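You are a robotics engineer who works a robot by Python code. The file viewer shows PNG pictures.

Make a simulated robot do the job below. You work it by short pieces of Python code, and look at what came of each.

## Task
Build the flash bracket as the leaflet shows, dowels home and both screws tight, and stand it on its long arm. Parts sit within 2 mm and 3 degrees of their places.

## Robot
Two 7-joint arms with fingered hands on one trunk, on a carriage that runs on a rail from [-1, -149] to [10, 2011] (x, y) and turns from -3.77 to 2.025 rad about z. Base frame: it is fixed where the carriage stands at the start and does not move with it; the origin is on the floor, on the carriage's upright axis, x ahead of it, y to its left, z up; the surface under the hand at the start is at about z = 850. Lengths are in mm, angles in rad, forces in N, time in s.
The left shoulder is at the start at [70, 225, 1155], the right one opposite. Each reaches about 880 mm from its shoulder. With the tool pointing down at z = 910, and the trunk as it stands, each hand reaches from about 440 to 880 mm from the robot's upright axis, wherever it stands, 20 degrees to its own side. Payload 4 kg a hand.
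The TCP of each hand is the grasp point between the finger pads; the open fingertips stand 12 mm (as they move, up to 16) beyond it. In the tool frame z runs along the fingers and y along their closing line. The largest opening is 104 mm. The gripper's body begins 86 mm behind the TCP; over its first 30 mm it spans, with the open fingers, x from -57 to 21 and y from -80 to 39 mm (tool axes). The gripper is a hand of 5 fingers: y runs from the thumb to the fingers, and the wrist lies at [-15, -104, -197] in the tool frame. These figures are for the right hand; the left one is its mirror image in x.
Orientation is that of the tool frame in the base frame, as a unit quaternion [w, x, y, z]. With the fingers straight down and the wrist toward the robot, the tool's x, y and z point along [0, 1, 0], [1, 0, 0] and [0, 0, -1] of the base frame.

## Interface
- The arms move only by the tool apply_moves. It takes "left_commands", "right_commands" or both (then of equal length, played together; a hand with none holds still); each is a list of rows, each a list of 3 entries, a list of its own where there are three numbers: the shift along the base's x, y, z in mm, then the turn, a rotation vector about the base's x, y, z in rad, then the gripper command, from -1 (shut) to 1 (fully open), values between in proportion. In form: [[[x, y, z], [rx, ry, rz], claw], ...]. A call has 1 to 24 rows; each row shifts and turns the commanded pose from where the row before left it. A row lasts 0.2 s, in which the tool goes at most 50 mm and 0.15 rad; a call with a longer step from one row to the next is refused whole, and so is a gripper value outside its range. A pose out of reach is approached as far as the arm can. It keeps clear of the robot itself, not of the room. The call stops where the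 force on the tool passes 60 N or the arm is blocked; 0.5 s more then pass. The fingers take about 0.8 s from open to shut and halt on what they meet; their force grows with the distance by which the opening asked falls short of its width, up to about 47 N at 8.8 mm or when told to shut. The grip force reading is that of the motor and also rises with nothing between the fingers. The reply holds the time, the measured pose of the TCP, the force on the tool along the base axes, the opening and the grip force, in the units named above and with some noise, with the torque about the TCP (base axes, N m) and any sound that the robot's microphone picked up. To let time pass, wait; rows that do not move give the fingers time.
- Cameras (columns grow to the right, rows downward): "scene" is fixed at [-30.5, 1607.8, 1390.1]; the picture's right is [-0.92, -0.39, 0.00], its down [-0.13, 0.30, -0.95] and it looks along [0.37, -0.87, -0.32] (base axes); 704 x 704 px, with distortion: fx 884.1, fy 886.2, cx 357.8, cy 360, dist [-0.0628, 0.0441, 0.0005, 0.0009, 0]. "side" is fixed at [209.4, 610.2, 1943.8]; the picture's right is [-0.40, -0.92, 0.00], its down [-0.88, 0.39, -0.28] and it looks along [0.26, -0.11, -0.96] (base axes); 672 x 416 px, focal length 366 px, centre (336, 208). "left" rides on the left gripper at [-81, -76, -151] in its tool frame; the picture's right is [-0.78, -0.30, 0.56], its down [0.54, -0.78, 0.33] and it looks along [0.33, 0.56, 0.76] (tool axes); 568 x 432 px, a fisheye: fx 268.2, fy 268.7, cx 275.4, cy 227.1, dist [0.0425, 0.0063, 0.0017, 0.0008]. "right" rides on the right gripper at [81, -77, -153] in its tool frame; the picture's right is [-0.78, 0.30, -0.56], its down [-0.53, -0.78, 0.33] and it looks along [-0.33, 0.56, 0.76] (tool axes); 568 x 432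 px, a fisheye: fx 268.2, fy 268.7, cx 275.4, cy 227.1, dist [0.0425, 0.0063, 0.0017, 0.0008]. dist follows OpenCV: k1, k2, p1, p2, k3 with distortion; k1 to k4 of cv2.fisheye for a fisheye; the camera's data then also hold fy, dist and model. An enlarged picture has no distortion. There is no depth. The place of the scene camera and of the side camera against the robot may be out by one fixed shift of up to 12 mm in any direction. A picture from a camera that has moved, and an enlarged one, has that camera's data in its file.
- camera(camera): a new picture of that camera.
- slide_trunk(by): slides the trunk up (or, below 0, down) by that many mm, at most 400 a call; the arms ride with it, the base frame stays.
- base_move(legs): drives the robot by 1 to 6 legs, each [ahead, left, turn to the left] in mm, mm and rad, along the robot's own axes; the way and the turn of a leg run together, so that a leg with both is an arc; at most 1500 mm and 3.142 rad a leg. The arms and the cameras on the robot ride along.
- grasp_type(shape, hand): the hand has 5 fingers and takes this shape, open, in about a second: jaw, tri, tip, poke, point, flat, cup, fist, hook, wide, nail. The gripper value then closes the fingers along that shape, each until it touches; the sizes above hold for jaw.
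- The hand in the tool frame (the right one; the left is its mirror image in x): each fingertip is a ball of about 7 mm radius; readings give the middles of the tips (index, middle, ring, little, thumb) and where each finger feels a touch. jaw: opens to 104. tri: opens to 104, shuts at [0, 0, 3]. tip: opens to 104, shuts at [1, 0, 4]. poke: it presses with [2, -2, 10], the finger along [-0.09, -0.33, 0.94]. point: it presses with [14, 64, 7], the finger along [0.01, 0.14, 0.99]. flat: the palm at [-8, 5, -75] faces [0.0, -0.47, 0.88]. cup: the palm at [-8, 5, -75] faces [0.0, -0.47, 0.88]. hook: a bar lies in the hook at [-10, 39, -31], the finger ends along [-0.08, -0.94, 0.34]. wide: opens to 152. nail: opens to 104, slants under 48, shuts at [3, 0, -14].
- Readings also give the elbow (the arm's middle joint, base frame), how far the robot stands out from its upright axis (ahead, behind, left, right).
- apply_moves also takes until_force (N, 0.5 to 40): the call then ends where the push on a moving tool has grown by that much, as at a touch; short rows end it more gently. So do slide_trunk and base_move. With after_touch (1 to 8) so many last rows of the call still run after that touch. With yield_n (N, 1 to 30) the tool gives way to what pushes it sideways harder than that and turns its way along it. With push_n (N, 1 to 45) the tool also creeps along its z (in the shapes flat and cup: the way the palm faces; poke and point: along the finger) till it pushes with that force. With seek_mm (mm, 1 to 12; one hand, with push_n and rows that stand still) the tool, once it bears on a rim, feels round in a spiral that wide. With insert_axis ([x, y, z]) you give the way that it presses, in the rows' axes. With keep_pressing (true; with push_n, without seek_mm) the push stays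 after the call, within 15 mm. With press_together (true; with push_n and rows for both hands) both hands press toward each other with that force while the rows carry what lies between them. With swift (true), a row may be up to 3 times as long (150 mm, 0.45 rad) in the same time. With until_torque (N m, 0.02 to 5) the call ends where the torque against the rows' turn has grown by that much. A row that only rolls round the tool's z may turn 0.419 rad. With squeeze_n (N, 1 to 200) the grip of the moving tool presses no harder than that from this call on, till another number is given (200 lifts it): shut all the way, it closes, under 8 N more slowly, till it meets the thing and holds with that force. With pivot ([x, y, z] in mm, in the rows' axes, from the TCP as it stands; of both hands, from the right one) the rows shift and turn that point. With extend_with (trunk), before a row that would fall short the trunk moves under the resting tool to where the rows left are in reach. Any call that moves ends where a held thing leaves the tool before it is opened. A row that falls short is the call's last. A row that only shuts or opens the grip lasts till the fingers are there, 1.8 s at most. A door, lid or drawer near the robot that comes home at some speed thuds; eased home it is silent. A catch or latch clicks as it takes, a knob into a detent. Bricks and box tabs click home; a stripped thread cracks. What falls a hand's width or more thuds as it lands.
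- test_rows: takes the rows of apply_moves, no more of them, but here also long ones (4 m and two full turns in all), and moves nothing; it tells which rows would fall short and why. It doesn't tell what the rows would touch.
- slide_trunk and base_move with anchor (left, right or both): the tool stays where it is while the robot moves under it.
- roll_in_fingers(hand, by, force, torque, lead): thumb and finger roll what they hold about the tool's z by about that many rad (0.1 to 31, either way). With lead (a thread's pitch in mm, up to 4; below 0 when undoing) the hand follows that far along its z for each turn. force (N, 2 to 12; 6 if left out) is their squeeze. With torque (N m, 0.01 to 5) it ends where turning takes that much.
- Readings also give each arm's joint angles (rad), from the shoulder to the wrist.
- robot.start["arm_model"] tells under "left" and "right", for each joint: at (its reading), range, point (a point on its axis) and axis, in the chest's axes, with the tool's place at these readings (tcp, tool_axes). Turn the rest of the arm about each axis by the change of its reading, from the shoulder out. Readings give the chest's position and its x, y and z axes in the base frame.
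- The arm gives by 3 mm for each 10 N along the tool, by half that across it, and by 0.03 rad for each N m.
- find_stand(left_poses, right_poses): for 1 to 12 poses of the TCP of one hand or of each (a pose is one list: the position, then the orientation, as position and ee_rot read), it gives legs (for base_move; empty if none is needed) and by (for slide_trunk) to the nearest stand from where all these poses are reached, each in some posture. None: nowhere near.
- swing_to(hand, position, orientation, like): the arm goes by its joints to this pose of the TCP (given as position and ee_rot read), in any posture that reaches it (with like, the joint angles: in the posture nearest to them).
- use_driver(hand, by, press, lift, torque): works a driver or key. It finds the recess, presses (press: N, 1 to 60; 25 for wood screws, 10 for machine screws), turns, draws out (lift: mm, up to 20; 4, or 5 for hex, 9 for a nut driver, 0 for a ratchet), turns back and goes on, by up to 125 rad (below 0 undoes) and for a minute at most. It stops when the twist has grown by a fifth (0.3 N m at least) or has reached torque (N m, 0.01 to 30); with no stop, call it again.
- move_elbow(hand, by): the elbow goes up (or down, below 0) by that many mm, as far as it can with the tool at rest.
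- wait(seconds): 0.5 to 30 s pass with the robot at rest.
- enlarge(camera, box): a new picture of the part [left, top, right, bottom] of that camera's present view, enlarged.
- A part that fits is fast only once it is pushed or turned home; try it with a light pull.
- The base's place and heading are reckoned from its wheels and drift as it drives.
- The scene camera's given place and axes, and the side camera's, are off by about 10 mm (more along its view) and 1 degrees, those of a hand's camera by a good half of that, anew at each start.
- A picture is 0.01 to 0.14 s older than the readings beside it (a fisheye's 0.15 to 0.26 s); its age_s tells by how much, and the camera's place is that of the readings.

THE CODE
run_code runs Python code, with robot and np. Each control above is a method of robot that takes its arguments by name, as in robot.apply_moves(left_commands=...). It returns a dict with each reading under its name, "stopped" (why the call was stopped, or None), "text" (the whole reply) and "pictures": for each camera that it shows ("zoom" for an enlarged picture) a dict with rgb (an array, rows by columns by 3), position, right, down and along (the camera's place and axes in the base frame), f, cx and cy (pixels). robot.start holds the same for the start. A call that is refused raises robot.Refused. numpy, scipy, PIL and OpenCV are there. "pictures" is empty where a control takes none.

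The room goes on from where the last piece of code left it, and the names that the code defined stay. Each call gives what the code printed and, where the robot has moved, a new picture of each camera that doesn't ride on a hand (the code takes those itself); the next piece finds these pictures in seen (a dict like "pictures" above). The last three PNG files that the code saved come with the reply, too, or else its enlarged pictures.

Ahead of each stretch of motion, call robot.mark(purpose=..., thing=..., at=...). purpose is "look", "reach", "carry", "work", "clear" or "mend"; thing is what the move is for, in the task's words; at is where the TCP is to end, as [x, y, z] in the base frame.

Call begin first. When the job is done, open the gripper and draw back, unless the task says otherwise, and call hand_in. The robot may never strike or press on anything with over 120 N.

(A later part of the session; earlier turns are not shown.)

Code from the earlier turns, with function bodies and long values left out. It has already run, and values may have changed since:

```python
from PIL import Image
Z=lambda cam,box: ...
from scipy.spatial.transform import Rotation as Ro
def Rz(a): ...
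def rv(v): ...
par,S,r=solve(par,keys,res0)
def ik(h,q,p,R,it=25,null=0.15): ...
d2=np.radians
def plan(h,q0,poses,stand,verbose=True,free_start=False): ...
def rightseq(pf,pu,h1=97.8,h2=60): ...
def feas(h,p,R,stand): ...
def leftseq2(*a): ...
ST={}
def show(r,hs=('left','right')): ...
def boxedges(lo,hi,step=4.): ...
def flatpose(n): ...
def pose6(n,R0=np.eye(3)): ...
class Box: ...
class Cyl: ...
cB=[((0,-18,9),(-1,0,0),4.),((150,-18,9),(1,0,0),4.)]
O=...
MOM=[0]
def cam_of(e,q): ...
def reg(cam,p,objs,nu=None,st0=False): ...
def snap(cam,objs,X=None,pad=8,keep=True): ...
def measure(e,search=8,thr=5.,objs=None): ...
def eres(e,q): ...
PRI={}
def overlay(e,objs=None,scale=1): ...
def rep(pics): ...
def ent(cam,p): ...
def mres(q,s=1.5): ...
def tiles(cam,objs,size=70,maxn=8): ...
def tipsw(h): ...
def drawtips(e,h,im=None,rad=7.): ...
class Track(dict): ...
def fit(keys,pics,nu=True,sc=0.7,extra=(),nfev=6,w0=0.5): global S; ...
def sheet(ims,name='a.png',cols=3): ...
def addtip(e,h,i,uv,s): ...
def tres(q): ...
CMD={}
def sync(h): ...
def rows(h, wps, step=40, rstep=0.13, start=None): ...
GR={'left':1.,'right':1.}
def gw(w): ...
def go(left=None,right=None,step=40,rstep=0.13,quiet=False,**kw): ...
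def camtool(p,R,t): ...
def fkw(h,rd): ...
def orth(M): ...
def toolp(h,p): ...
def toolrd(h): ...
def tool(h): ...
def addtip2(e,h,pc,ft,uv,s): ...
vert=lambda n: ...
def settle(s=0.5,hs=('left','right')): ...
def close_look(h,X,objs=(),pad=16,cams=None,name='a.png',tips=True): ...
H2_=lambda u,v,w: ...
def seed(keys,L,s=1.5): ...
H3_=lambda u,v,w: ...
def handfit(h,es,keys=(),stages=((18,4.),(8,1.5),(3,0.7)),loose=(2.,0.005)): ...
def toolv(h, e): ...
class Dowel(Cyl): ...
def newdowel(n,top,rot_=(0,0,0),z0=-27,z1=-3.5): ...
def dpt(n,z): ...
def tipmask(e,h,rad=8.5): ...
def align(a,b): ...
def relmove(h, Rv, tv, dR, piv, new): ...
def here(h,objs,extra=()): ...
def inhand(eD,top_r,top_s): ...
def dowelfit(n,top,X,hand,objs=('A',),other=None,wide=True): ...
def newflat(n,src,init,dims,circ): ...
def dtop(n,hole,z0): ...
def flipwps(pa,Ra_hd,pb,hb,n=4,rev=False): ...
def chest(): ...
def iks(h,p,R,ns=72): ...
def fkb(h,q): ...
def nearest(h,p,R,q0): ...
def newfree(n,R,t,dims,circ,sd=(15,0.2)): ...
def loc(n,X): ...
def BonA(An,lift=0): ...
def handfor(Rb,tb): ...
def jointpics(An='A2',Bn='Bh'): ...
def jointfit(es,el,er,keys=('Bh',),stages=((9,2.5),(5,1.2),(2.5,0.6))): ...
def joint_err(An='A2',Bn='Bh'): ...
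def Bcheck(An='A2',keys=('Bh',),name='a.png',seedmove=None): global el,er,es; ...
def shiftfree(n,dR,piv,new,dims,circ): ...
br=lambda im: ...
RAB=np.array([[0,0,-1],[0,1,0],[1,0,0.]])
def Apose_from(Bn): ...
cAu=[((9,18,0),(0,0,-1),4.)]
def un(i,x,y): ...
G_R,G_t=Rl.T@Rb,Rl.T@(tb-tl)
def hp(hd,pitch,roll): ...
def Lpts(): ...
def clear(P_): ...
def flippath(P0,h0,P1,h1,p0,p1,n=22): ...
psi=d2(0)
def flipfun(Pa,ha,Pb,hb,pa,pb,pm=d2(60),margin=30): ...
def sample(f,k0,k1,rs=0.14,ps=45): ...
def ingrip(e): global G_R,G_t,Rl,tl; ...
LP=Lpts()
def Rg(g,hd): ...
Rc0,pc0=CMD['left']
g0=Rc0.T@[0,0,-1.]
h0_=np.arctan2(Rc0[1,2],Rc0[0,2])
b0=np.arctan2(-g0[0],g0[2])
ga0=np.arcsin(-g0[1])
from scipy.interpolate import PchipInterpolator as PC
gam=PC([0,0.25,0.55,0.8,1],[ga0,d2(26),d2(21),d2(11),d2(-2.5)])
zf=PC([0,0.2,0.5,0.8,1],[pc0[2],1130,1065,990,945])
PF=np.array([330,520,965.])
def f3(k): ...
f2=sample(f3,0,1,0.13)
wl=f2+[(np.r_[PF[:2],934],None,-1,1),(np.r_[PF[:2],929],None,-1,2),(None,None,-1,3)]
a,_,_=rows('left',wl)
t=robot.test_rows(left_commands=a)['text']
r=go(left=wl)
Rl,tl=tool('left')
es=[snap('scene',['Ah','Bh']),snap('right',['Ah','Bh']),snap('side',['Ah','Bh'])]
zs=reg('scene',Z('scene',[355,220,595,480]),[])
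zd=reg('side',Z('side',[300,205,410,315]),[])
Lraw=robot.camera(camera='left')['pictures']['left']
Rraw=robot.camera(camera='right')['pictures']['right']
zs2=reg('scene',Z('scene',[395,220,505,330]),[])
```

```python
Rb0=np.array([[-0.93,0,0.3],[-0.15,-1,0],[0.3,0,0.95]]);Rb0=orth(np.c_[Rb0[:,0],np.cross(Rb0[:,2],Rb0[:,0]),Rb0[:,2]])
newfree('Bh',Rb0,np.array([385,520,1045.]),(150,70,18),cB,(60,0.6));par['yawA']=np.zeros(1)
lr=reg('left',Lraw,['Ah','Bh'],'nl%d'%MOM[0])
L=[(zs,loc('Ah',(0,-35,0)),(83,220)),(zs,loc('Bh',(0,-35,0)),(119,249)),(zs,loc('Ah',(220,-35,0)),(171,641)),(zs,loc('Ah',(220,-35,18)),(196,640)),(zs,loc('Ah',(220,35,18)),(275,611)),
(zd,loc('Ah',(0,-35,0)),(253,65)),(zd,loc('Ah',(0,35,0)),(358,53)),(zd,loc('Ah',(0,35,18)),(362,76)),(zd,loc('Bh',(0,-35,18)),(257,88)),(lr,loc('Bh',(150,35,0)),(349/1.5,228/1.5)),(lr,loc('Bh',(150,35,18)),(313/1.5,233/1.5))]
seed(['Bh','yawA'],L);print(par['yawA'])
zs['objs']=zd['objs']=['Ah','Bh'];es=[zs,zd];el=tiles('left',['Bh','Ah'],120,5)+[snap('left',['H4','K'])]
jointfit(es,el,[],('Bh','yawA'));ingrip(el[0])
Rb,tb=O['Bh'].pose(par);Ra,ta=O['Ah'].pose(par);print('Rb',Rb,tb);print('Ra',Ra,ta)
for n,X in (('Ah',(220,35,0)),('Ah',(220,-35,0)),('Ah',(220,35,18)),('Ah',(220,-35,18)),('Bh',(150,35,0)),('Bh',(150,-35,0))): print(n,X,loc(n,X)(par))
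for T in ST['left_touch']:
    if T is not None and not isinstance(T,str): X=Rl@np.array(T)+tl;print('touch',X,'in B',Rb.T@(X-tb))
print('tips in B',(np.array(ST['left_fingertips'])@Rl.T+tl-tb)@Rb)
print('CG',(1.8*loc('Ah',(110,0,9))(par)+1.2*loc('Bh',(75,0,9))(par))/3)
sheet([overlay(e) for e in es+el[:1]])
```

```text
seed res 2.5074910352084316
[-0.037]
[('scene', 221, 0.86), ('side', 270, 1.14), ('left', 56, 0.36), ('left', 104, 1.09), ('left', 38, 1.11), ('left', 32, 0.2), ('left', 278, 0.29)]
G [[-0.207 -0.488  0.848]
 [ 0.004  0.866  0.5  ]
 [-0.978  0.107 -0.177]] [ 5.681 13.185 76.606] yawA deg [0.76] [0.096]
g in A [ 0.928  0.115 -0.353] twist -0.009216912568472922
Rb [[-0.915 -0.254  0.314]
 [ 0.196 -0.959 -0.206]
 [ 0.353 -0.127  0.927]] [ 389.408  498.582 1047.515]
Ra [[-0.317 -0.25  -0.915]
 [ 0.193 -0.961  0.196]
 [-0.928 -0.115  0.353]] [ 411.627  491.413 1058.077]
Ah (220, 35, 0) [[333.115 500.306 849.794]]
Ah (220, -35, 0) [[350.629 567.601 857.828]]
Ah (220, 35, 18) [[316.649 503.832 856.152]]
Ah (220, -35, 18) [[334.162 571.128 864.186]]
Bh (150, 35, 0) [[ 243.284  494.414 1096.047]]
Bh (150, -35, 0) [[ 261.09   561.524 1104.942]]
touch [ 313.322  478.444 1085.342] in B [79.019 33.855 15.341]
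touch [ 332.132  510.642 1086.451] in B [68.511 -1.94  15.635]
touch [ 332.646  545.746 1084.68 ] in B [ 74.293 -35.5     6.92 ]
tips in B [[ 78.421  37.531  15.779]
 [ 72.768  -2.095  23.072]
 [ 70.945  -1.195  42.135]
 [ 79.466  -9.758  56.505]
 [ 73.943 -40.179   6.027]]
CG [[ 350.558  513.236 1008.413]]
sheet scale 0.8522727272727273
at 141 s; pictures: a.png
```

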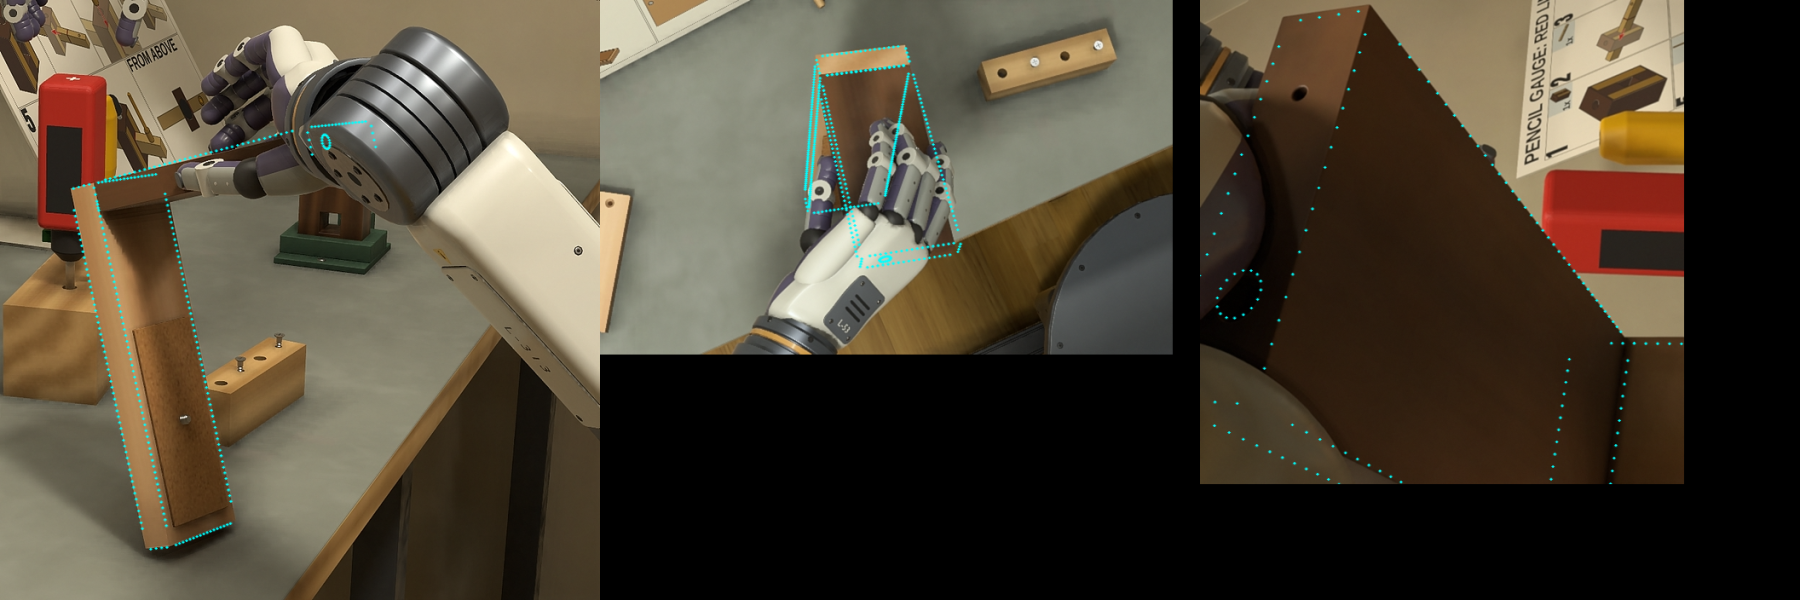

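```python
par['gap']=np.array([1.]);PRI['gap']=(np.zeros(1),np.array([5.]))
def Apose_from(Bn): 
    def f(q):
        Rb,tb=O[Bn].pose(q);Ra=Rb@RAB.T@Rz(q['yawA'][0]);return Ra,tb+Rb@[-q['gap'][0],-18,9]-Ra@[9,-18,18]
    return f
O['Ah']=Box(Apose_from('Bh'),(220,70,18),cAu)
jointfit(es,el,[],('Bh','yawA','gap'));ingrip(el[0]);print('gap',par['gap'],S['gap'])
Rb,tb=O['Bh'].pose(par);Ra,ta=O['Ah'].pose(par)
def handsph(h,w):
    o=w/2+7;s=1 if h=='right' else -1;P_=[]
    for x,xk,dz in((7,13,0),(-10,-9,0),(-28,-31,-4),(-43,-50,-16)):
        P_+=[(x,o,4+dz,8),((x+xk)/2,o*0.6+22,-17+dz,9),(xk,o*0.35+33,-42+dz,10),(xk,o*0.15+28,-62+dz*.5,10),(xk,20,-85,13)]
    P_+=[(0,-o,3,9),(0,-o*0.8-12,-20,11),(0,-o*0.6-20,-50,12),(0,-o*0.3-30,-80,18),(0,-42,-105,22),(5,-10,-105,20),(-38,-10,-105,20),(-15,-50,-130,35),(-15,-76,-160,40),(-15,-104,-197,58),(81,-76,-152,30),(50,-80,-165,12)]
    P_=np.array(P_,float);P_[:,0]*=s;return P_
def spw(h,R,p,w): P_=handsph(h,w);return P_[:,:3]@R.T+p,P_[:,3]
def boxd(X,R,t,d): q=(X-t)@R-[d[0]/2,0,d[2]/2];return np.linalg.norm(np.maximum(np.abs(q)-np.array(d)/2,0),axis=1)
def envd(X,rad):
    zt=par['zt'][0];o={}
    o['table']=np.hypot(np.maximum(266-X[:,0],0),np.maximum(X[:,2]-zt,0))
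    for n,k,d in(('holder','H4',(120,30,48)),('block','K',(190,70,70)),('C','C',(120,70,26))): o[n]=boxd(X,*flatpose(k)(par),d)
    o['driver']=np.linalg.norm(np.c_[X[:,:2]-par['E'][:2],np.maximum(X[:,2]-1057,0)],axis=1)-26
    o['yellow']=np.linalg.norm(np.c_[X[:,:2]-[532,211],np.maximum(X[:,2]-1035,0)],axis=1)-16
    f0=np.array([548,495,850.]);u=np.array([-0.086,0.996,0]);s=np.array([149,14,265.]);s/=np.linalg.norm(s);q=X-f0
    o['leaflet']=np.linalg.norm(np.c_[np.maximum(-q@u,0),np.maximum(q@s-305,0),np.maximum(-q@np.cross(u,s),0)],axis=1)
    o['A']=boxd(X,*O['Ah'].pose(par),(220,70,18));o['B']=boxd(X,*O['Bh'].pose(par),(150,70,18))
    return {k:int((v-rad).min()) for k,v in o.items()}
def track(h,q,wps,w=50,other=None,every=1):
    Rc,o=chest();out=[];R0,p0=CMD[h];k=0
    for wp in wps:
        p,R=np.array(wp[0],float),wp[1];n=wp[3];dv=Ro.from_matrix(R@R0.T).as_rotvec()
        for i in range(1,n+1):
            pp=p0+(p-p0)*i/n;RR=rv(dv*i/n)@R0;q,e=ik(h,q,Rc.T@(pp-o),Rc.T@RR,it=6,null=0);_,_,Ps=fkb(h,q);k+=1
            if k%every and i<n: continue
            X,rad=spw(h,RR,pp,w);fa=np.array([Ps[3]+(Ps[5]-Ps[3])*t for t in np.linspace(0,1,6)]);X=np.vstack([X,fa]);rad=np.r_[rad,58,50,42,42,42,50]
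            d=envd(X,rad)
            if other is not None: d['other']=int((np.linalg.norm(X[:,None]-other[0][None],axis=2)-rad[:,None]-other[1][None]).min())
            print(np.round(pp),np.round(q,2),'e%.0f'%e,'elb',np.round(Ps[3]),{a:b for a,b in d.items() if b<45})
        p0,R0=p,R
    return q
Rr0=np.c_[-Ra[:,0],-Ra[:,2],-Ra[:,1]];Rs=rv(Rr0[:,1]*d2(-18))@Rr0;print(Rs)
ps=ta+Ra@[82,10,9];pre=ps-65*Rs[:,2];print(ps,pre)
sync('right');Rr,tr_=CMD['right']
def slerp(Ra_,Rb_,s): return rv(Ro.from_matrix(Rb_@Ra_.T).as_rotvec()*s)@Ra_
wr=[((440,320,1110),slerp(Rr,Rs,0.25),gw(54),3),((385,385,1050),slerp(Rr,Rs,0.7),None,5),(pre,Rs,None,4),(ps,Rs,None,4)]
track('right',np.array(ST['right_joint angles']),wr,54,spw('left',Rl,tl,70),2)
a,_,_=rows('right',wr);print([round(float(np.linalg.norm(x[1])),2) for x in a],robot.test_rows(right_commands=a)['text'])
```

```text
[('scene', 228, 0.57), ('side', 281, 1.06), ('left', 66, 0.35), ('left', 104, 0.57), ('left', 33, 1.32), ('left', 35, 0.46), ('left', 278, 0.45)]
G [[-0.208 -0.485  0.849]
 [-0.009  0.869  0.494]
 [-0.978  0.095 -0.185]] [ 5.169 13.524 75.088] yawA deg [0.453] [0.076]
g in A [ 0.931  0.109 -0.349] twist -0.010395829682872462
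gap [0.43] [0.21]
[[ 0.378  0.913  0.152]
 [ 0.115 -0.209  0.971]
 [ 0.919 -0.349 -0.184]]
[374.23  499.671 984.256] [364.356 436.551 996.231]
[ 465.  310. 1111.] [ 1.89  0.61 -1.43  2.08 -1.85  1.78 -1.15] e0 elb [ 505.  -40. 1246.] {'driver': 16}
[ 440.  320. 1110.] [ 1.87  0.6  -1.4   2.16 -1.87  1.77 -0.97] e0 elb [ 506.  -34. 1243.] {'driver': 26}
[ 429.  333. 1098.] [ 1.83  0.59 -1.41  2.22 -1.95  1.73 -0.81] e0 elb [ 509.  -31. 1230.] {'driver': 28}
[ 407.  359. 1074.] [ 1.72  0.55 -1.45  2.32 -2.18  1.68 -0.47] e0 elb [ 514.  -14. 1200.] {'driver': 38}
[ 385.  385. 1050.] [ 1.6   0.47 -1.53  2.38 -2.48  1.71 -0.14] e0 elb [ 514.   18. 1162.] {}
[ 375.  411. 1023.] [ 1.47  0.38 -1.64  2.35 -2.78  1.74  0.09] e0 elb [ 507.   46. 1119.] {}
[364. 437. 996.] [ 1.53  0.23 -1.89  2.26 -2.86  1.74  0.5 ] e39 elb [ 493.   93. 1133.] {'holder': 36, 'A': 31}
[369. 468. 990.] [ 1.63  0.14 -1.96  2.14 -2.86  1.65  0.6 ] e8 elb [ 481.  120. 1163.] {'holder': 37, 'A': 16, 'B': 42}
[374. 500. 984.] [ 1.63  0.09 -1.97  2.02 -2.86  1.59  0.59] e0 elb [ 471.  137. 1163.] {'A': 16, 'B': 41}
[0.13, 0.13, 0.13, 0.14, 0.14, 0.14, 0.14, 0.14, 0.11, 0.11, 0.11, 0.11, 0.0, 0.0, 0.0, 0.0] every row is in reach
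right fingertips at the last pose, as now bent (base frame): [[412.0, 499.0, 974.0], [405.0, 497.0, 958.0], [399.0, 491.0, 944.0], [393.0, 477.0, 931.0], [342.0, 512.0, 994.0]]
at 141 s; pictures: scene, side
```

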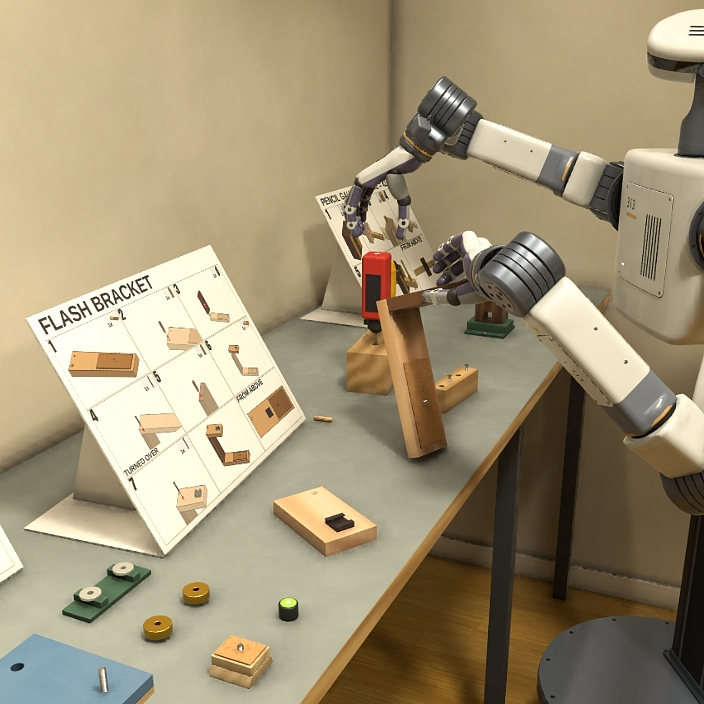

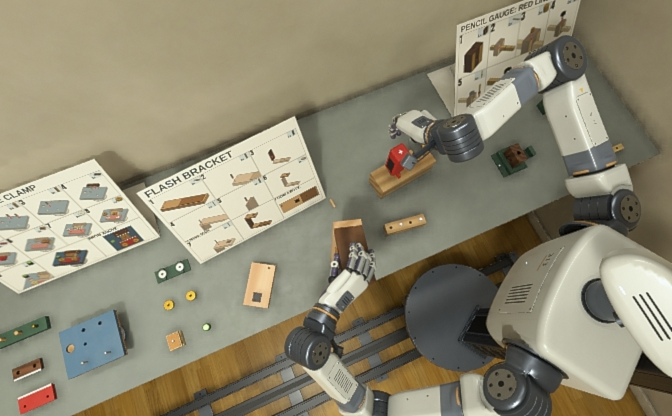

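```python
import inspect
ims=[robot.camera(camera=c)['pictures'][c]['rgb'] for c in ('scene','side','left','right')]
sheet(ims,'a.png',2)
print(list(O.keys())); print({k:par[k] for k in par if not k.startswith('n')})
```

```text
['A', 'B', 'C', 'H', 'K', 'D1', 'D2', 'S1', 'S2', 'H2', 'D1b', 'D2b', 'S1b', 'S2b', 'H3', 'D1c', 'D2c', 'S1c', 'S2c', 'd1', 'H4', 'D2d', 'A2', 'Bh', 'A3', 'Ah']
{'scene': array([ 7.5  , 16.062,  1.516,  0.002, -0.019, -0.007]), 'side': array([ -3.109, -13.877,  10.287,  -0.011,   0.004,  -0.001]), 'left': array([  5.99 ,   0.665, -15.227,  -0.003,   0.009,   0.006]), 'right': array([-0.266,  0.361,  8.458, -0.004, -0.002, -0.004]), 'zt': array([850.551]), 'W': array([70.]), 'A': array([414.017, 614.917,  -1.484]), 'B': array([326.767, 643.663,  -1.636]), 'C': array([431.32 , 741.466,   2.587]), 'H': array([358.126, 366.044,  -1.565]), 'K': array([511.248, 345.102,  -1.438]), 'dA': array([220.,  18.]), 'dB': array([150.,  18.]), 'dC': array([120.,  18.]), 'dH': array([120.133,  30.042,  38.897]), 'dK': array([189.956,  70.015,  70.079]), 'hA': array([  9., -18.,   9.,  18.]), 'hB': array([-18.,   9.,  18.,   9.]), 'hC': array([ 9., 18.]), 'D1': array([358.344, 350.969, 903.439]), 'S1': array([359.295, 320.771, 898.088]), 'D2': array([358.443, 291.313, 903.617]), 'S2': array([359.301, 258.731, 897.356]), 'E': array([ 516.939,  293.014, 1076.314]), 'Eh': array([517.381, 294.348, 920.63 ]), 'Y': array([ 532.67 ,  210.665, 1044.959]), 'drift': array([-0.669,  0.14 , -0.001]), 'H2': array([367.194, 377.159,  -1.636]), 'D1b': array([368.117, 364.643, 903.41 ,  -0.05 ,   0.014,  -0.   ]), 'D2b': array([361.551, 304.043, 903.4  ,   0.   ,   0.   ,   0.   ]), 'S1b': array([363.265, 331.964, 898.052,  -0.025,  -0.054,   0.   ]), 'S2b': array([359.929, 273.544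, 897.759,  -0.018,  -0.004,   0.   ]), 'H3': array([378.221, 373.25 ,  -1.716]), 'D1c': array([375.6, 359.6, 903.3,   0. ,   0. ,   0. ]), 'D2c': array([367.508, 299.866, 903.393,   0.003,  -0.011,   0.   ]), 'S1c': array([372.045, 328.617, 898.056,  -0.004,   0.   ,   0.   ]), 'S2c': array([364.479, 269.28 , 897.774,  -0.001,   0.002,   0.   ]), 'd1': array([393.642, 608.491, 886.375,  -0.06 ,  -0.026,  -0.   ]), 'H4': array([377.835, 373.17 ,  -1.712]), 'D2d': array([367. , 299. , 903.5,   0. ,   0. ,   0. ]), 'A2': array([410.858, 619.022,  -1.473]), 'Bh': array([ 388.19 ,  499.138, 1048.076,    0.074,    0.05 ,   -0.409]), 'A3': array([410.91 , 619.142,  -1.473]), 'yawA': array([0.008]), 'gap': array([0.43])}
at 141 s; pictures: a.png
```

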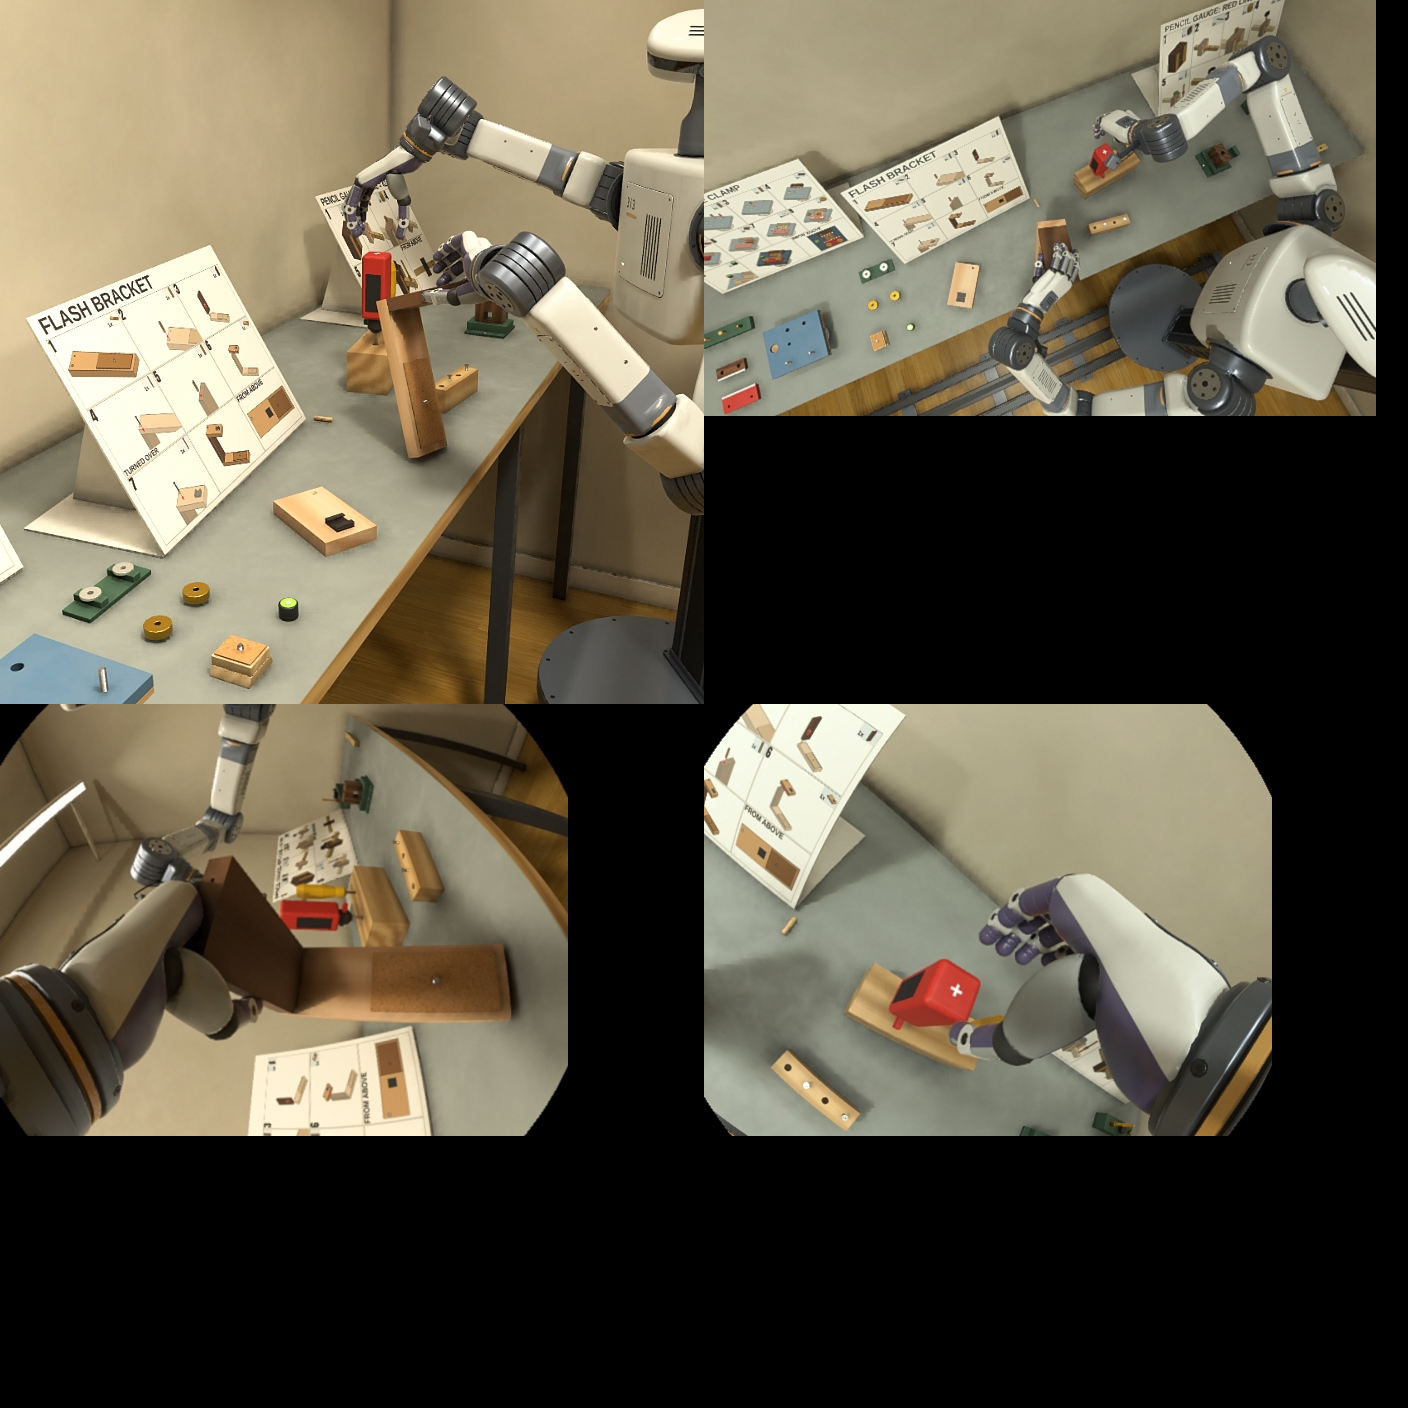

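```python
for h in ('left','right'): print(h,[j['range'] for j in robot.start['arm_model'][h]['joints']] if 'joints' in robot.start['arm_model'][h] else robot.start['arm_model'][h])
Ra,ta=O['Ah'].pose(par);print(Ra,ta,Ra.T@(ps-ta),Ra.T@Rs)
qR=track('right',np.array(ST['right_joint angles']),wr,w=54,every=2)
```

```text
left {'at': [0.16965, 1.46904, 0.53337, 1.91306, 1.5043, -1.65248, 0.28972], 'range': [[-1.15192, 2.96706], [-0.40143, 2.56563], [-2.56563, 2.56563], [0.03491, 2.51327], [-2.86234, 2.86234], [-2.00713, 2.00713], [-3.00197, 3.00197]], 'point': [[70.0, 155.0, 0.0], [70.0, 225.0, 0.0], [71.7, 326.5, -10.2], [91.1, 564.3, -21.2], [169.6, 554.1, 46.8], [324.8, 492.1, 186.1], [357.9, 492.0, 142.2]], 'axis': [[0.0, -1.0, 0.0], [0.9856, 0.0, 0.1689], [-0.0172, -0.9948, 0.1002], [0.6458, -0.0875, -0.7585], [-0.7133, 0.2852, -0.6402], [-0.2289, -0.9582, -0.1719], [-0.602, 0.0006, 0.7985]], 'slides': [False, False, False, False, False, False, False], 'tcp': [429.2, 477.0, -11.1], 'tool_axes': [[0.0009, 1.0, -0.0001], [1.0, -0.0009, 0.0002], [0.0002, -0.0001, -1.0]]}
right {'at': [1.88356, 0.18396, -1.34146, 1.29032, -1.93138, 1.63241, -2.08427], 'range': [[-1.15192, 2.96706], [-0.40143, 2.56563], [-2.56563, 2.56563], [0.03491, 2.51327], [-2.86234, 2.86234], [-2.00713, 2.00713], [-3.00197, 3.00197]], 'point': [[70.0, -155.0, 0.0], [70.0, -225.0, 0.0], [165.4, -243.7, 30.9], [390.0, -268.0, 108.3], [443.7, -187.8, 147.8], [520.9, 1.4, 222.7], [554.0, 1.4, 178.8]], 'axis': [[0.0, -1.0, 0.0], [0.3077, 0.0, -0.9515], [0.9354, -0.1829, 0.3025], [-0.3392, -0.2235, 0.9138], [0.3545, 0.8694, 0.3442], [-0.6957, 0.4912, -0.5242], [0.6018, 0.0, -0.7986]], 'slides': [False, False, False, False, False, False, False], 'tcp': [625.3, 16.4, 25.5], 'tool_axes': [[0.0, 1.0, 0.0001], [1.0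, 0.0, 0.0], [0.0, 0.0001, -1.0]]}
[[-0.312 -0.261 -0.913]
 [ 0.191 -0.959  0.209]
 [-0.931 -0.109  0.349]] [ 410.671  491.759 1058.515] [82. 10.  9.] [[-0.951  0.     0.309]
 [-0.309  0.    -0.951]
 [ 0.    -1.     0.   ]]
[ 465.  310. 1111.] [ 1.89  0.61 -1.43  2.08 -1.85  1.78 -1.15] e0 elb [ 505.  -40. 1246.] {'driver': 16}
[ 440.  320. 1110.] [ 1.87  0.6  -1.4   2.16 -1.87  1.77 -0.97] e0 elb [ 506.  -34. 1243.] {'driver': 26}
[ 429.  333. 1098.] [ 1.83  0.59 -1.41  2.22 -1.95  1.73 -0.81] e0 elb [ 509.  -31. 1230.] {'driver': 28}
[ 407.  359. 1074.] [ 1.72  0.55 -1.45  2.32 -2.18  1.68 -0.47] e0 elb [ 514.  -14. 1200.] {'driver': 38}
[ 385.  385. 1050.] [ 1.6   0.47 -1.53  2.38 -2.48  1.71 -0.14] e0 elb [ 514.   18. 1162.] {}
[ 375.  411. 1023.] [ 1.47  0.38 -1.64  2.35 -2.78  1.74  0.09] e0 elb [ 507.   46. 1119.] {}
[364. 437. 996.] [ 1.53  0.23 -1.89  2.26 -2.86  1.74  0.5 ] e39 elb [ 493.   93. 1133.] {'holder': 36, 'A': 31}
[369. 468. 990.] [ 1.63  0.14 -1.96  2.14 -2.86  1.65  0.6 ] e8 elb [ 481.  120. 1163.] {'holder': 37, 'A': 16, 'B': 42}
[374. 500. 984.] [ 1.63  0.09 -1.97  2.02 -2.86  1.59  0.59] e0 elb [ 471.  137. 1163.] {'A': 16, 'B': 41}
at 141 s; pictures: none, as the robot has not moved
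```

```python
GrR,Grt=Ra.T@Rs,Ra.T@(ps-ta)
def Lpose(psi,phi):
    # phi: 0 = turned over (A level, B down); phi>0: far end of A pitched down
    u=np.array([np.cos(psi),np.sin(psi),0]);w=np.array([0,0,-1.]);u2=u*np.cos(phi)+w*np.sin(phi);w2=w*np.cos(phi)-u*np.sin(phi);return np.c_[u2,np.cross(w2,u2),w2]
def testw(h,wps,start=None):
    rr,_,_=rows(h,[(w[0],w[1],None,1) for w in wps],start=start)
    return robot.test_rows(**{h+'_commands':rr})['text']
print(np.degrees(np.arctan2(Ra[1,1],Ra[0,1]))+90)
for psi in (-15,-30,-45,-60):
  for B0 in ((335,540,1018+20),(335,580,1018+20)):
    Rf=Lpose(np.radians(psi),0);p=np.array(B0)+Rf@Grt;R=Rf@GrR
    Q,E=iks('right',p,R,72)
    print(psi,B0,np.round(p),len(Q),'wrist',np.round(p+R@[-15,-104,-197]))
    if len(Q):
        q,e_=nearest('right',p,R,qR);print('   ',np.round(q,2),np.round(e_))
    Rm=Lpose(np.radians((psi-15)/2),np.radians(56));tm=(np.array(B0)+ta)/2+[0,0,25]
    print('   ',testw('right',wr+[(tm+Rm@Grt,Rm@GrR),(p,R)])[:400])
```

```text
-15.233889464052552
-15 (335, 540, 1038) [ 412.  509. 1029.] 65 wrist [317. 336. 925.]
    [ 0.33  0.04 -0.84  1.74 -2.   -0.51  2.06] [281.  30. 833.]
    right hand would fall short: row 6 (row 6: the arm would meet the robot's body; short by 25.0 mm and 0.75 rad; another posture of the arm reaches the last pose; with extend_with the robot looks for a place from which the rows are in reach)
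right fingertips at the last pose, as now bent (base frame): [[410.0, 518.0, 1062.0], [425.0, 509.0, 1062.0], [436.0, 497.0, 1063.0], [443.0, 478.0, 1064.0], [4
-15 (335, 580, 1038) [ 412.  549. 1029.] 65 wrist [317. 376. 925.]
    [ 0.4  -0.04 -0.87  1.6  -2.02 -0.55  2.09] [287.  66. 845.]
    right hand would fall short: row 6 (row 6: the arm would meet the robot's body; short by 36.0 mm and 0.803 rad; another posture of the arm reaches the last pose; with extend_with the robot looks for a place from which the rows are in reach)
right fingertips at the last pose, as now bent (base frame): [[410.0, 558.0, 1062.0], [425.0, 549.0, 1062.0], [436.0, 537.0, 1063.0], [443.0, 518.0, 1064.0], [
-30 (335, 540, 1038) [ 401.  490. 1029.] 53 wrist [265. 347. 925.]
    [ 0.17 -0.12 -0.8   1.76 -2.11 -0.62  1.82] [208.  49. 822.]
    right hand would fall short: row 6 (row 6: the arm would meet the robot's body; short by 25.0 mm and 0.838 rad; another posture of the arm reaches the last pose; with extend_with the robot looks for a place from which the rows are in reach)
right fingertips at the last pose, as now bent (base frame): [[402.0, 500.0, 1062.0], [413.0, 487.0, 1062.0], [421.0, 473.0, 1063.0], [422.0, 453.0, 1064.0], [
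-30 (335, 580, 1038) [ 401.  530. 1029.] 54 wrist [265. 387. 925.]
    [ 0.25 -0.19 -0.82  1.61 -2.13 -0.66  1.85] [216.  84. 834.]
    right hand would fall short: row 6 (row 6: the arm would meet the robot's body; short by 26.0 mm and 0.75 rad; another posture of the arm reaches the last pose; with extend_with the robot looks for a place from which the rows are in reach)
right fingertips at the last pose, as now bent (base frame): [[402.0, 540.0, 1062.0], [413.0, 527.0, 1062.0], [421.0, 513.0, 1063.0], [422.0, 493.0, 1064.0], [4
-45 (335, 540, 1038) [ 386.  475. 1029.] 42 wrist [217. 372. 925.]
    [ 0.12 -0.22 -0.86  1.69 -2.17 -0.86  1.62] [174.  70. 827.]
    right hand would fall short: row 5, 6 (row 5: the arm would meet the robot's body; short by 2.0 mm and 0.052 rad; another posture of the arm reaches the last pose; with extend_with the robot looks for a place from which the rows are in reach)
right fingertips at the last pose, as now bent (base frame): [[389.0, 484.0, 1062.0], [396.0, 469.0, 1062.0], [400.0, 453.0, 1063.0], [396.0, 433.0, 1064.0],
-45 (335, 580, 1038) [ 386.  515. 1029.] 42 wrist [217. 412. 925.]
    [ 0.2  -0.31 -0.86  1.54 -2.19 -0.91  1.65] [180. 105. 841.]
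    right hand would fall short: row 6 (row 6: the arm would meet the robot's body; short by 33.0 mm and 1.047 rad; another posture of the arm reaches the last pose; with extend_with the robot looks for a place from which the rows are in reach)
right fingertips at the last pose, as now bent (base frame): [[389.0, 524.0, 1062.0], [396.0, 509.0, 1062.0], [400.0, 493.0, 1063.0], [396.0, 473.0, 1064.0], [
-60 (335, 540, 1038) [ 367.  464. 1029.] 32 wrist [178. 408. 925.]
    [ 0.11 -0.34 -0.91  1.56 -2.27 -1.13  1.48] [149. 100. 840.]
    right hand would fall short: row 5, 6 (row 5: the arm would meet the robot's body; short by 6.0 mm and 0.227 rad; another posture of the arm reaches the last pose; with extend_with the robot looks for a place from which the rows are in reach)
right fingertips at the last pose, as now bent (base frame): [[372.0, 473.0, 1062.0], [375.0, 456.0, 1062.0], [375.0, 440.0, 1063.0], [366.0, 422.0, 1064.0],
-60 (335, 580, 1038) [ 367.  504. 1029.] 30 wrist [178. 448. 925.]
    [ 0.24 -0.4  -0.94  1.39 -2.2  -1.22  1.48] [172. 135. 856.]
    right hand would fall short: row 5, 6 (row 5: the arm would meet the robot's body; short by 6.0 mm and 0.192 rad; another posture of the arm reaches the last pose; with extend_with the robot looks for a place from which the rows are in reach)
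right fingertips at the last pose, as now bent (base frame): [[372.0, 513.0, 1062.0], [375.0, 496.0, 1062.0], [375.0, 480.0, 1063.0], [366.0, 462.0, 1064.0],
at 141 s; pictures: scene, side
```

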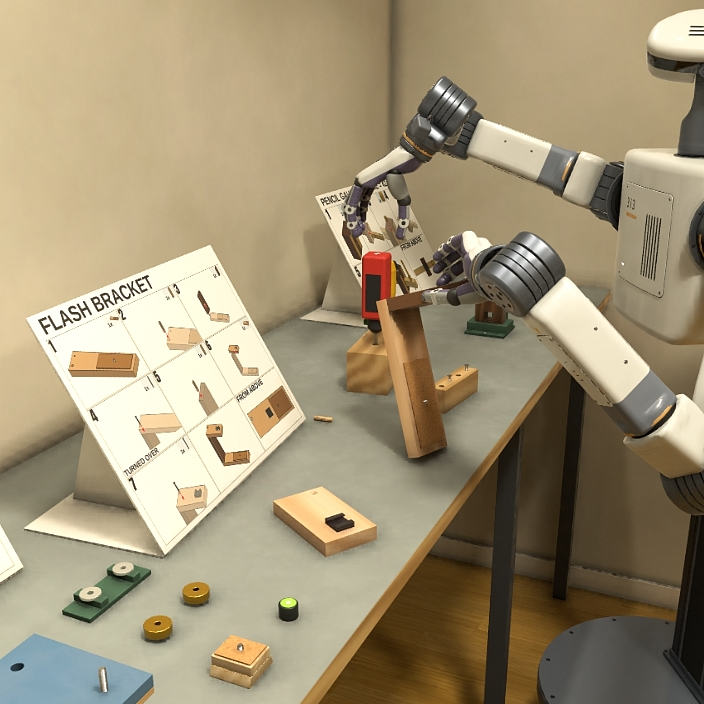

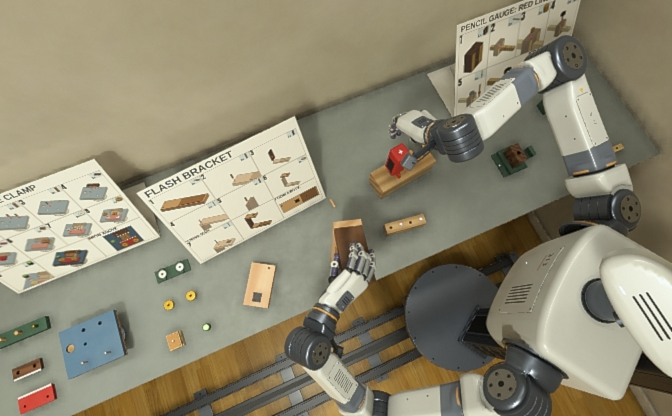

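```python
Grt=np.array([71,3,9.]);ps=ta+Ra@Grt;pre=ps-Rs[:,2]*62
wr=[wr[0],wr[1],(pre,Rs,None,4),(ps,Rs,None,4)]
Rlv,tlv=CMD['left'];oth=spw('left',Rlv,tlv,70)
qR=track('right',np.array(ST['right_joint angles']),wr,w=54,other=oth,every=2)
print(testw('right',wr)[:200])
GlR=np.c_[[0,0,1.],[0,-1.,0],[1.,0,0]];print(np.linalg.det(GlR))
Glt=np.array([10,0,18+45.])
for phi in (80,70,60):
  for psi in (-15,-25):
    Rm=Lpose(np.radians(psi),np.radians(phi));pm=ps+[15,5,0];pm[2]=850.55+12+(220-71)*np.sin(np.radians(phi))+9*np.cos(np.radians(phi));tm=pm-Rm@Grt
    Rr=Rm@GrR;pl=tm+Rm@Glt;RL=Rm@GlR
    a,ra=spw('right',Rr,pm,18);b,rb=spw('left',RL,pl,104)
    q,e_=nearest('left',pl,RL,np.array([.5,1,.3,1.9,1.6,-1.3,1.2]))
    print(phi,psi,np.round(tm),'pl',np.round(pl),'hands',(np.linalg.norm(a[:,None]-b[None],axis=2)-ra[:,None]-rb[None]).min().round(),'ql',np.round(q,2),np.round(e_),'far',np.round(tm+Rm@[220,0,18]))
    print('   ',testw('right',wr+[(pm,Rr)])[:150].split('\n')[0])
```

```text
[ 465.  310. 1111.] [ 1.89  0.61 -1.43  2.08 -1.85  1.78 -1.15] e0 elb [ 505.  -40. 1246.] {'driver': 16}
[ 440.  320. 1110.] [ 1.87  0.6  -1.4   2.16 -1.87  1.77 -0.97] e0 elb [ 506.  -34. 1243.] {'driver': 26}
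[ 429.  333. 1098.] [ 1.83  0.59 -1.41  2.22 -1.95  1.73 -0.81] e0 elb [ 509.  -31. 1230.] {'driver': 28}
[ 407.  359. 1074.] [ 1.72  0.55 -1.45  2.32 -2.18  1.68 -0.47] e0 elb [ 514.  -14. 1200.] {'driver': 38}
[ 385.  385. 1050.] [ 1.6   0.47 -1.53  2.38 -2.48  1.71 -0.14] e0 elb [ 514.   18. 1162.] {}
[ 378.  415. 1028.] [ 1.48  0.38 -1.62  2.34 -2.77  1.73  0.08] e0 elb [ 507.   47. 1122.] {'A': 43, 'B': 41}
[ 370.  444. 1007.] [ 1.52  0.25 -1.83  2.24 -2.86  1.72  0.44] e36 elb [ 494.   89. 1129.] {'A': 24, 'B': 33}
[ 375.  474. 1001.] [ 1.61  0.17 -1.91  2.13 -2.86  1.64  0.53] e8 elb [ 484.  114. 1157.] {'A': 15, 'B': 29}
[379. 504. 995.] [ 1.61  0.11 -1.91  2.01 -2.86  1.58  0.53] e1 elb [ 475.  131. 1158.] {'A': 15, 'B': 28}
every row is in reach
right fingertips at the last pose, as now bent (base frame): [[417.0, 504.0, 985.0], [411.0, 502.0, 969.0], [405.0, 496.0, 955.0], [398.0, 482.0, 942.0], [348.0, 517.0, 1005.0]]
1.0
80 -15 [ 392.  513. 1082.] pl [ 334.  529. 1062.] hands 16.0 ql [-0.68  2.55  0.89  2.15  1.48 -1.32  2.21] [   5.  597. 1371.] far [412. 508. 863.]
    every row is in reach
80 -25 [ 393.  513. 1082.] pl [ 338.  539. 1062.] hands 16.0 ql [ 1.45  0.76 -1.08  2.15  1.   -1.98  1.74] [  37.  671. 1129.] far [411. 505. 863.]
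    every row is in reach
70 -15 [ 380.  516. 1075.] pl [ 326.  531. 1044.] hands 16.0 ql [ 1.36  0.8  -1.06  2.29  0.92 -1.98  2.02] [  21.  673. 1109.] far [436. 501. 863.]
    every row is in reach
70 -25 [ 381.  519. 1075.] pl [ 331.  542. 1044.] hands 16.0 ql [ 1.07  0.75 -0.71  2.27  0.79 -1.98  1.65] [  18.  658. 1041.] far [434. 494. 863.]
    every row is in reach
60 -15 [ 369.  519. 1062.] pl [ 321.  532. 1022.] hands 16.0 ql [ 0.88  0.73 -0.66  2.4   0.59 -2.    1.86] [  1. 643. 998.] far [460. 495. 863.]
    every row is in reach
60 -25 [ 371.  524. 1062.] pl [ 326.  545. 1022.] hands 16.0 ql [ 0.76  0.74 -0.47  2.36  0.65 -1.85  1.6 ] [-20. 635. 976.] far [456. 484. 863.]
    every row is in reach
at 141 s; pictures: scene, side
```

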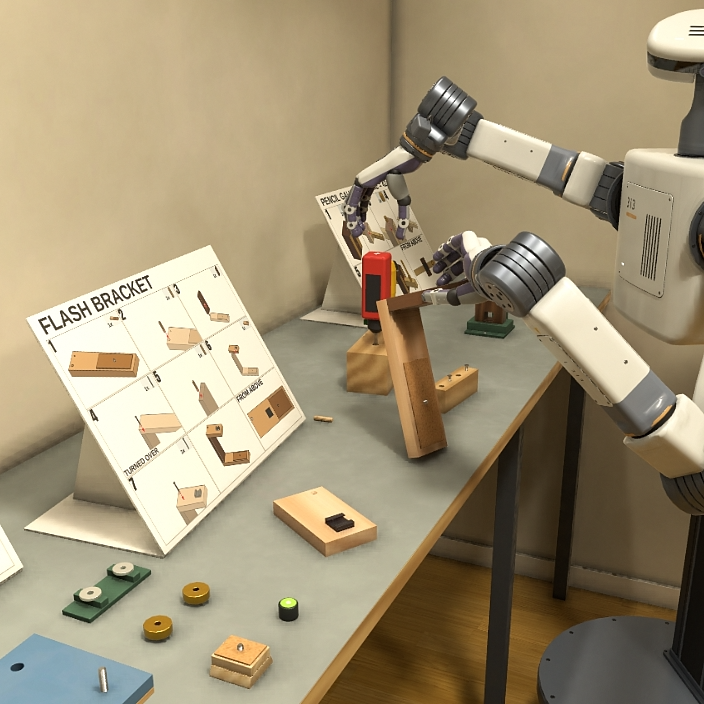

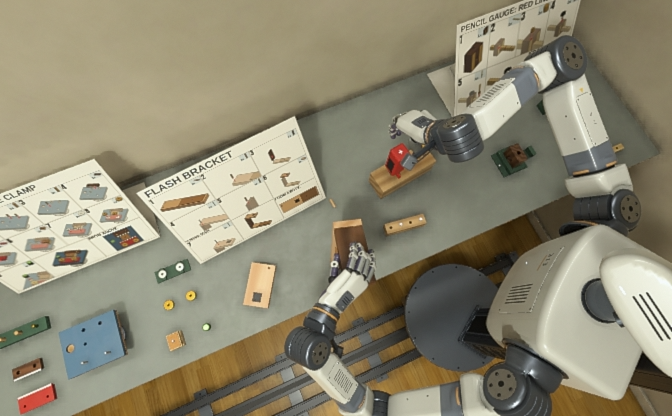

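```python
robot.mark(purpose='mend',thing='long arm',at=[float(x) for x in ps])
r=robot.grasp_type(shape='tri',hand='right');show(r,('right',));GR['right']=1
pre=ps-Rs[:,2]*66
w1=[(wr[0][0],wr[0][1],gw(84),3),(wr[1][0],wr[1][1],gw(58),5),(pre,Rs,gw(58),5),(pre,Rs,None,3)]
print(testw('right',w1)[:100])
r=go(right=w1,squeeze_n=200)
```

```text
t 142.1 stopped: None
right [ 516.5  292.3 1112.7] y [0.99  0.141 0.002] z [ 0.001  0.004 -1.   ] F [-0.1, -0.3, 0.2] T [0.01, -0.01, 0.0] w 97.9 g 0.0 q [1.923, 0.613, -1.496, 1.929, -1.852, 1.815, -1.497] elb [508.1, -44.1, 1254.7]
left_touch: [[-14.2, 50.7, -1.1], [6.6, 19.2, 6.6], -, -, [12.0, -14.1, -1.5]] | stops so far: 1, the hardest at 65 N
every row is in reach
right fingertips at the last pose, as now bent (base frame): [[427.0, 435.0, 9
t 146.4 stopped: None
right [ 370.8  441.8 1005.6] y [ 0.914 -0.207 -0.35 ] z [ 0.15   0.972 -0.183] F [0.7, -0.3, 0.0] T [0.01, -0.02, 0.02] w 56.5 g 0.0 q [1.689, 0.194, -1.976, 2.25, -2.85, 1.682, 0.627] elb [490.2, 104.3, 1180.9]
left_mean force: [-0.25, 0.08, -0.8] | left_touch: [[-14.8, 51.4, -1.6], [6.5, 20.9, 7.5], -, -, [13.6, -13.2, -0.8]] | right_mean force: [0.02, -0.11, -0.2] | right joints allow a turn about the tool's z of: [5.236, -0.698] | stops so far: 1, the hardest at 65 N
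right off cmd [ 1.661  0.64  -1.618] [-0.003  0.001  0.003]
at 146 s; pictures: scene, side
```

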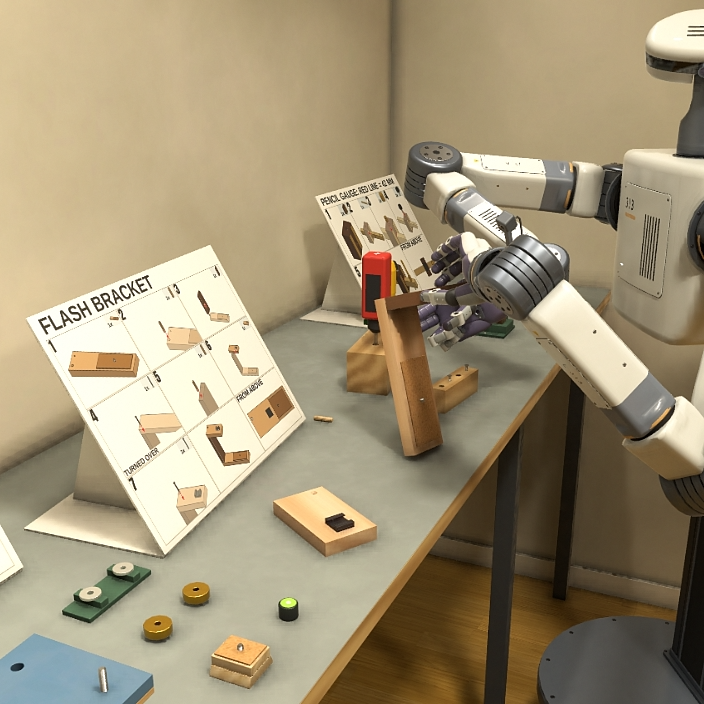

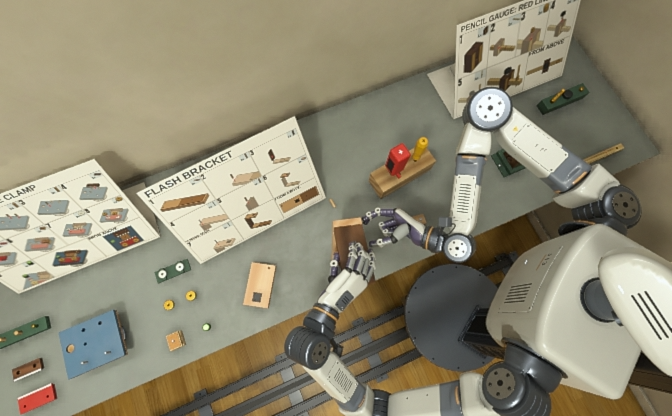

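```python
es=[snap('scene',['Ah','Bh'],pad=14),snap('side',['Ah','Bh'],pad=14)]
el=tiles('left',['Ah','Bh'],size=110,maxn=5);er=tiles('right',['Ah','Bh'],size=110,maxn=5)
old=par['Bh'].copy()
sheet([overlay(e) for e in es+el+er],'a.png',4)
sheet([robot.camera(camera=c)['pictures'][c]['rgb'] for c in('left','right')],'b.png',2)
```

```text
sheet scale 0.6392045454545454
at 146 s; pictures: a.png, b.png
```

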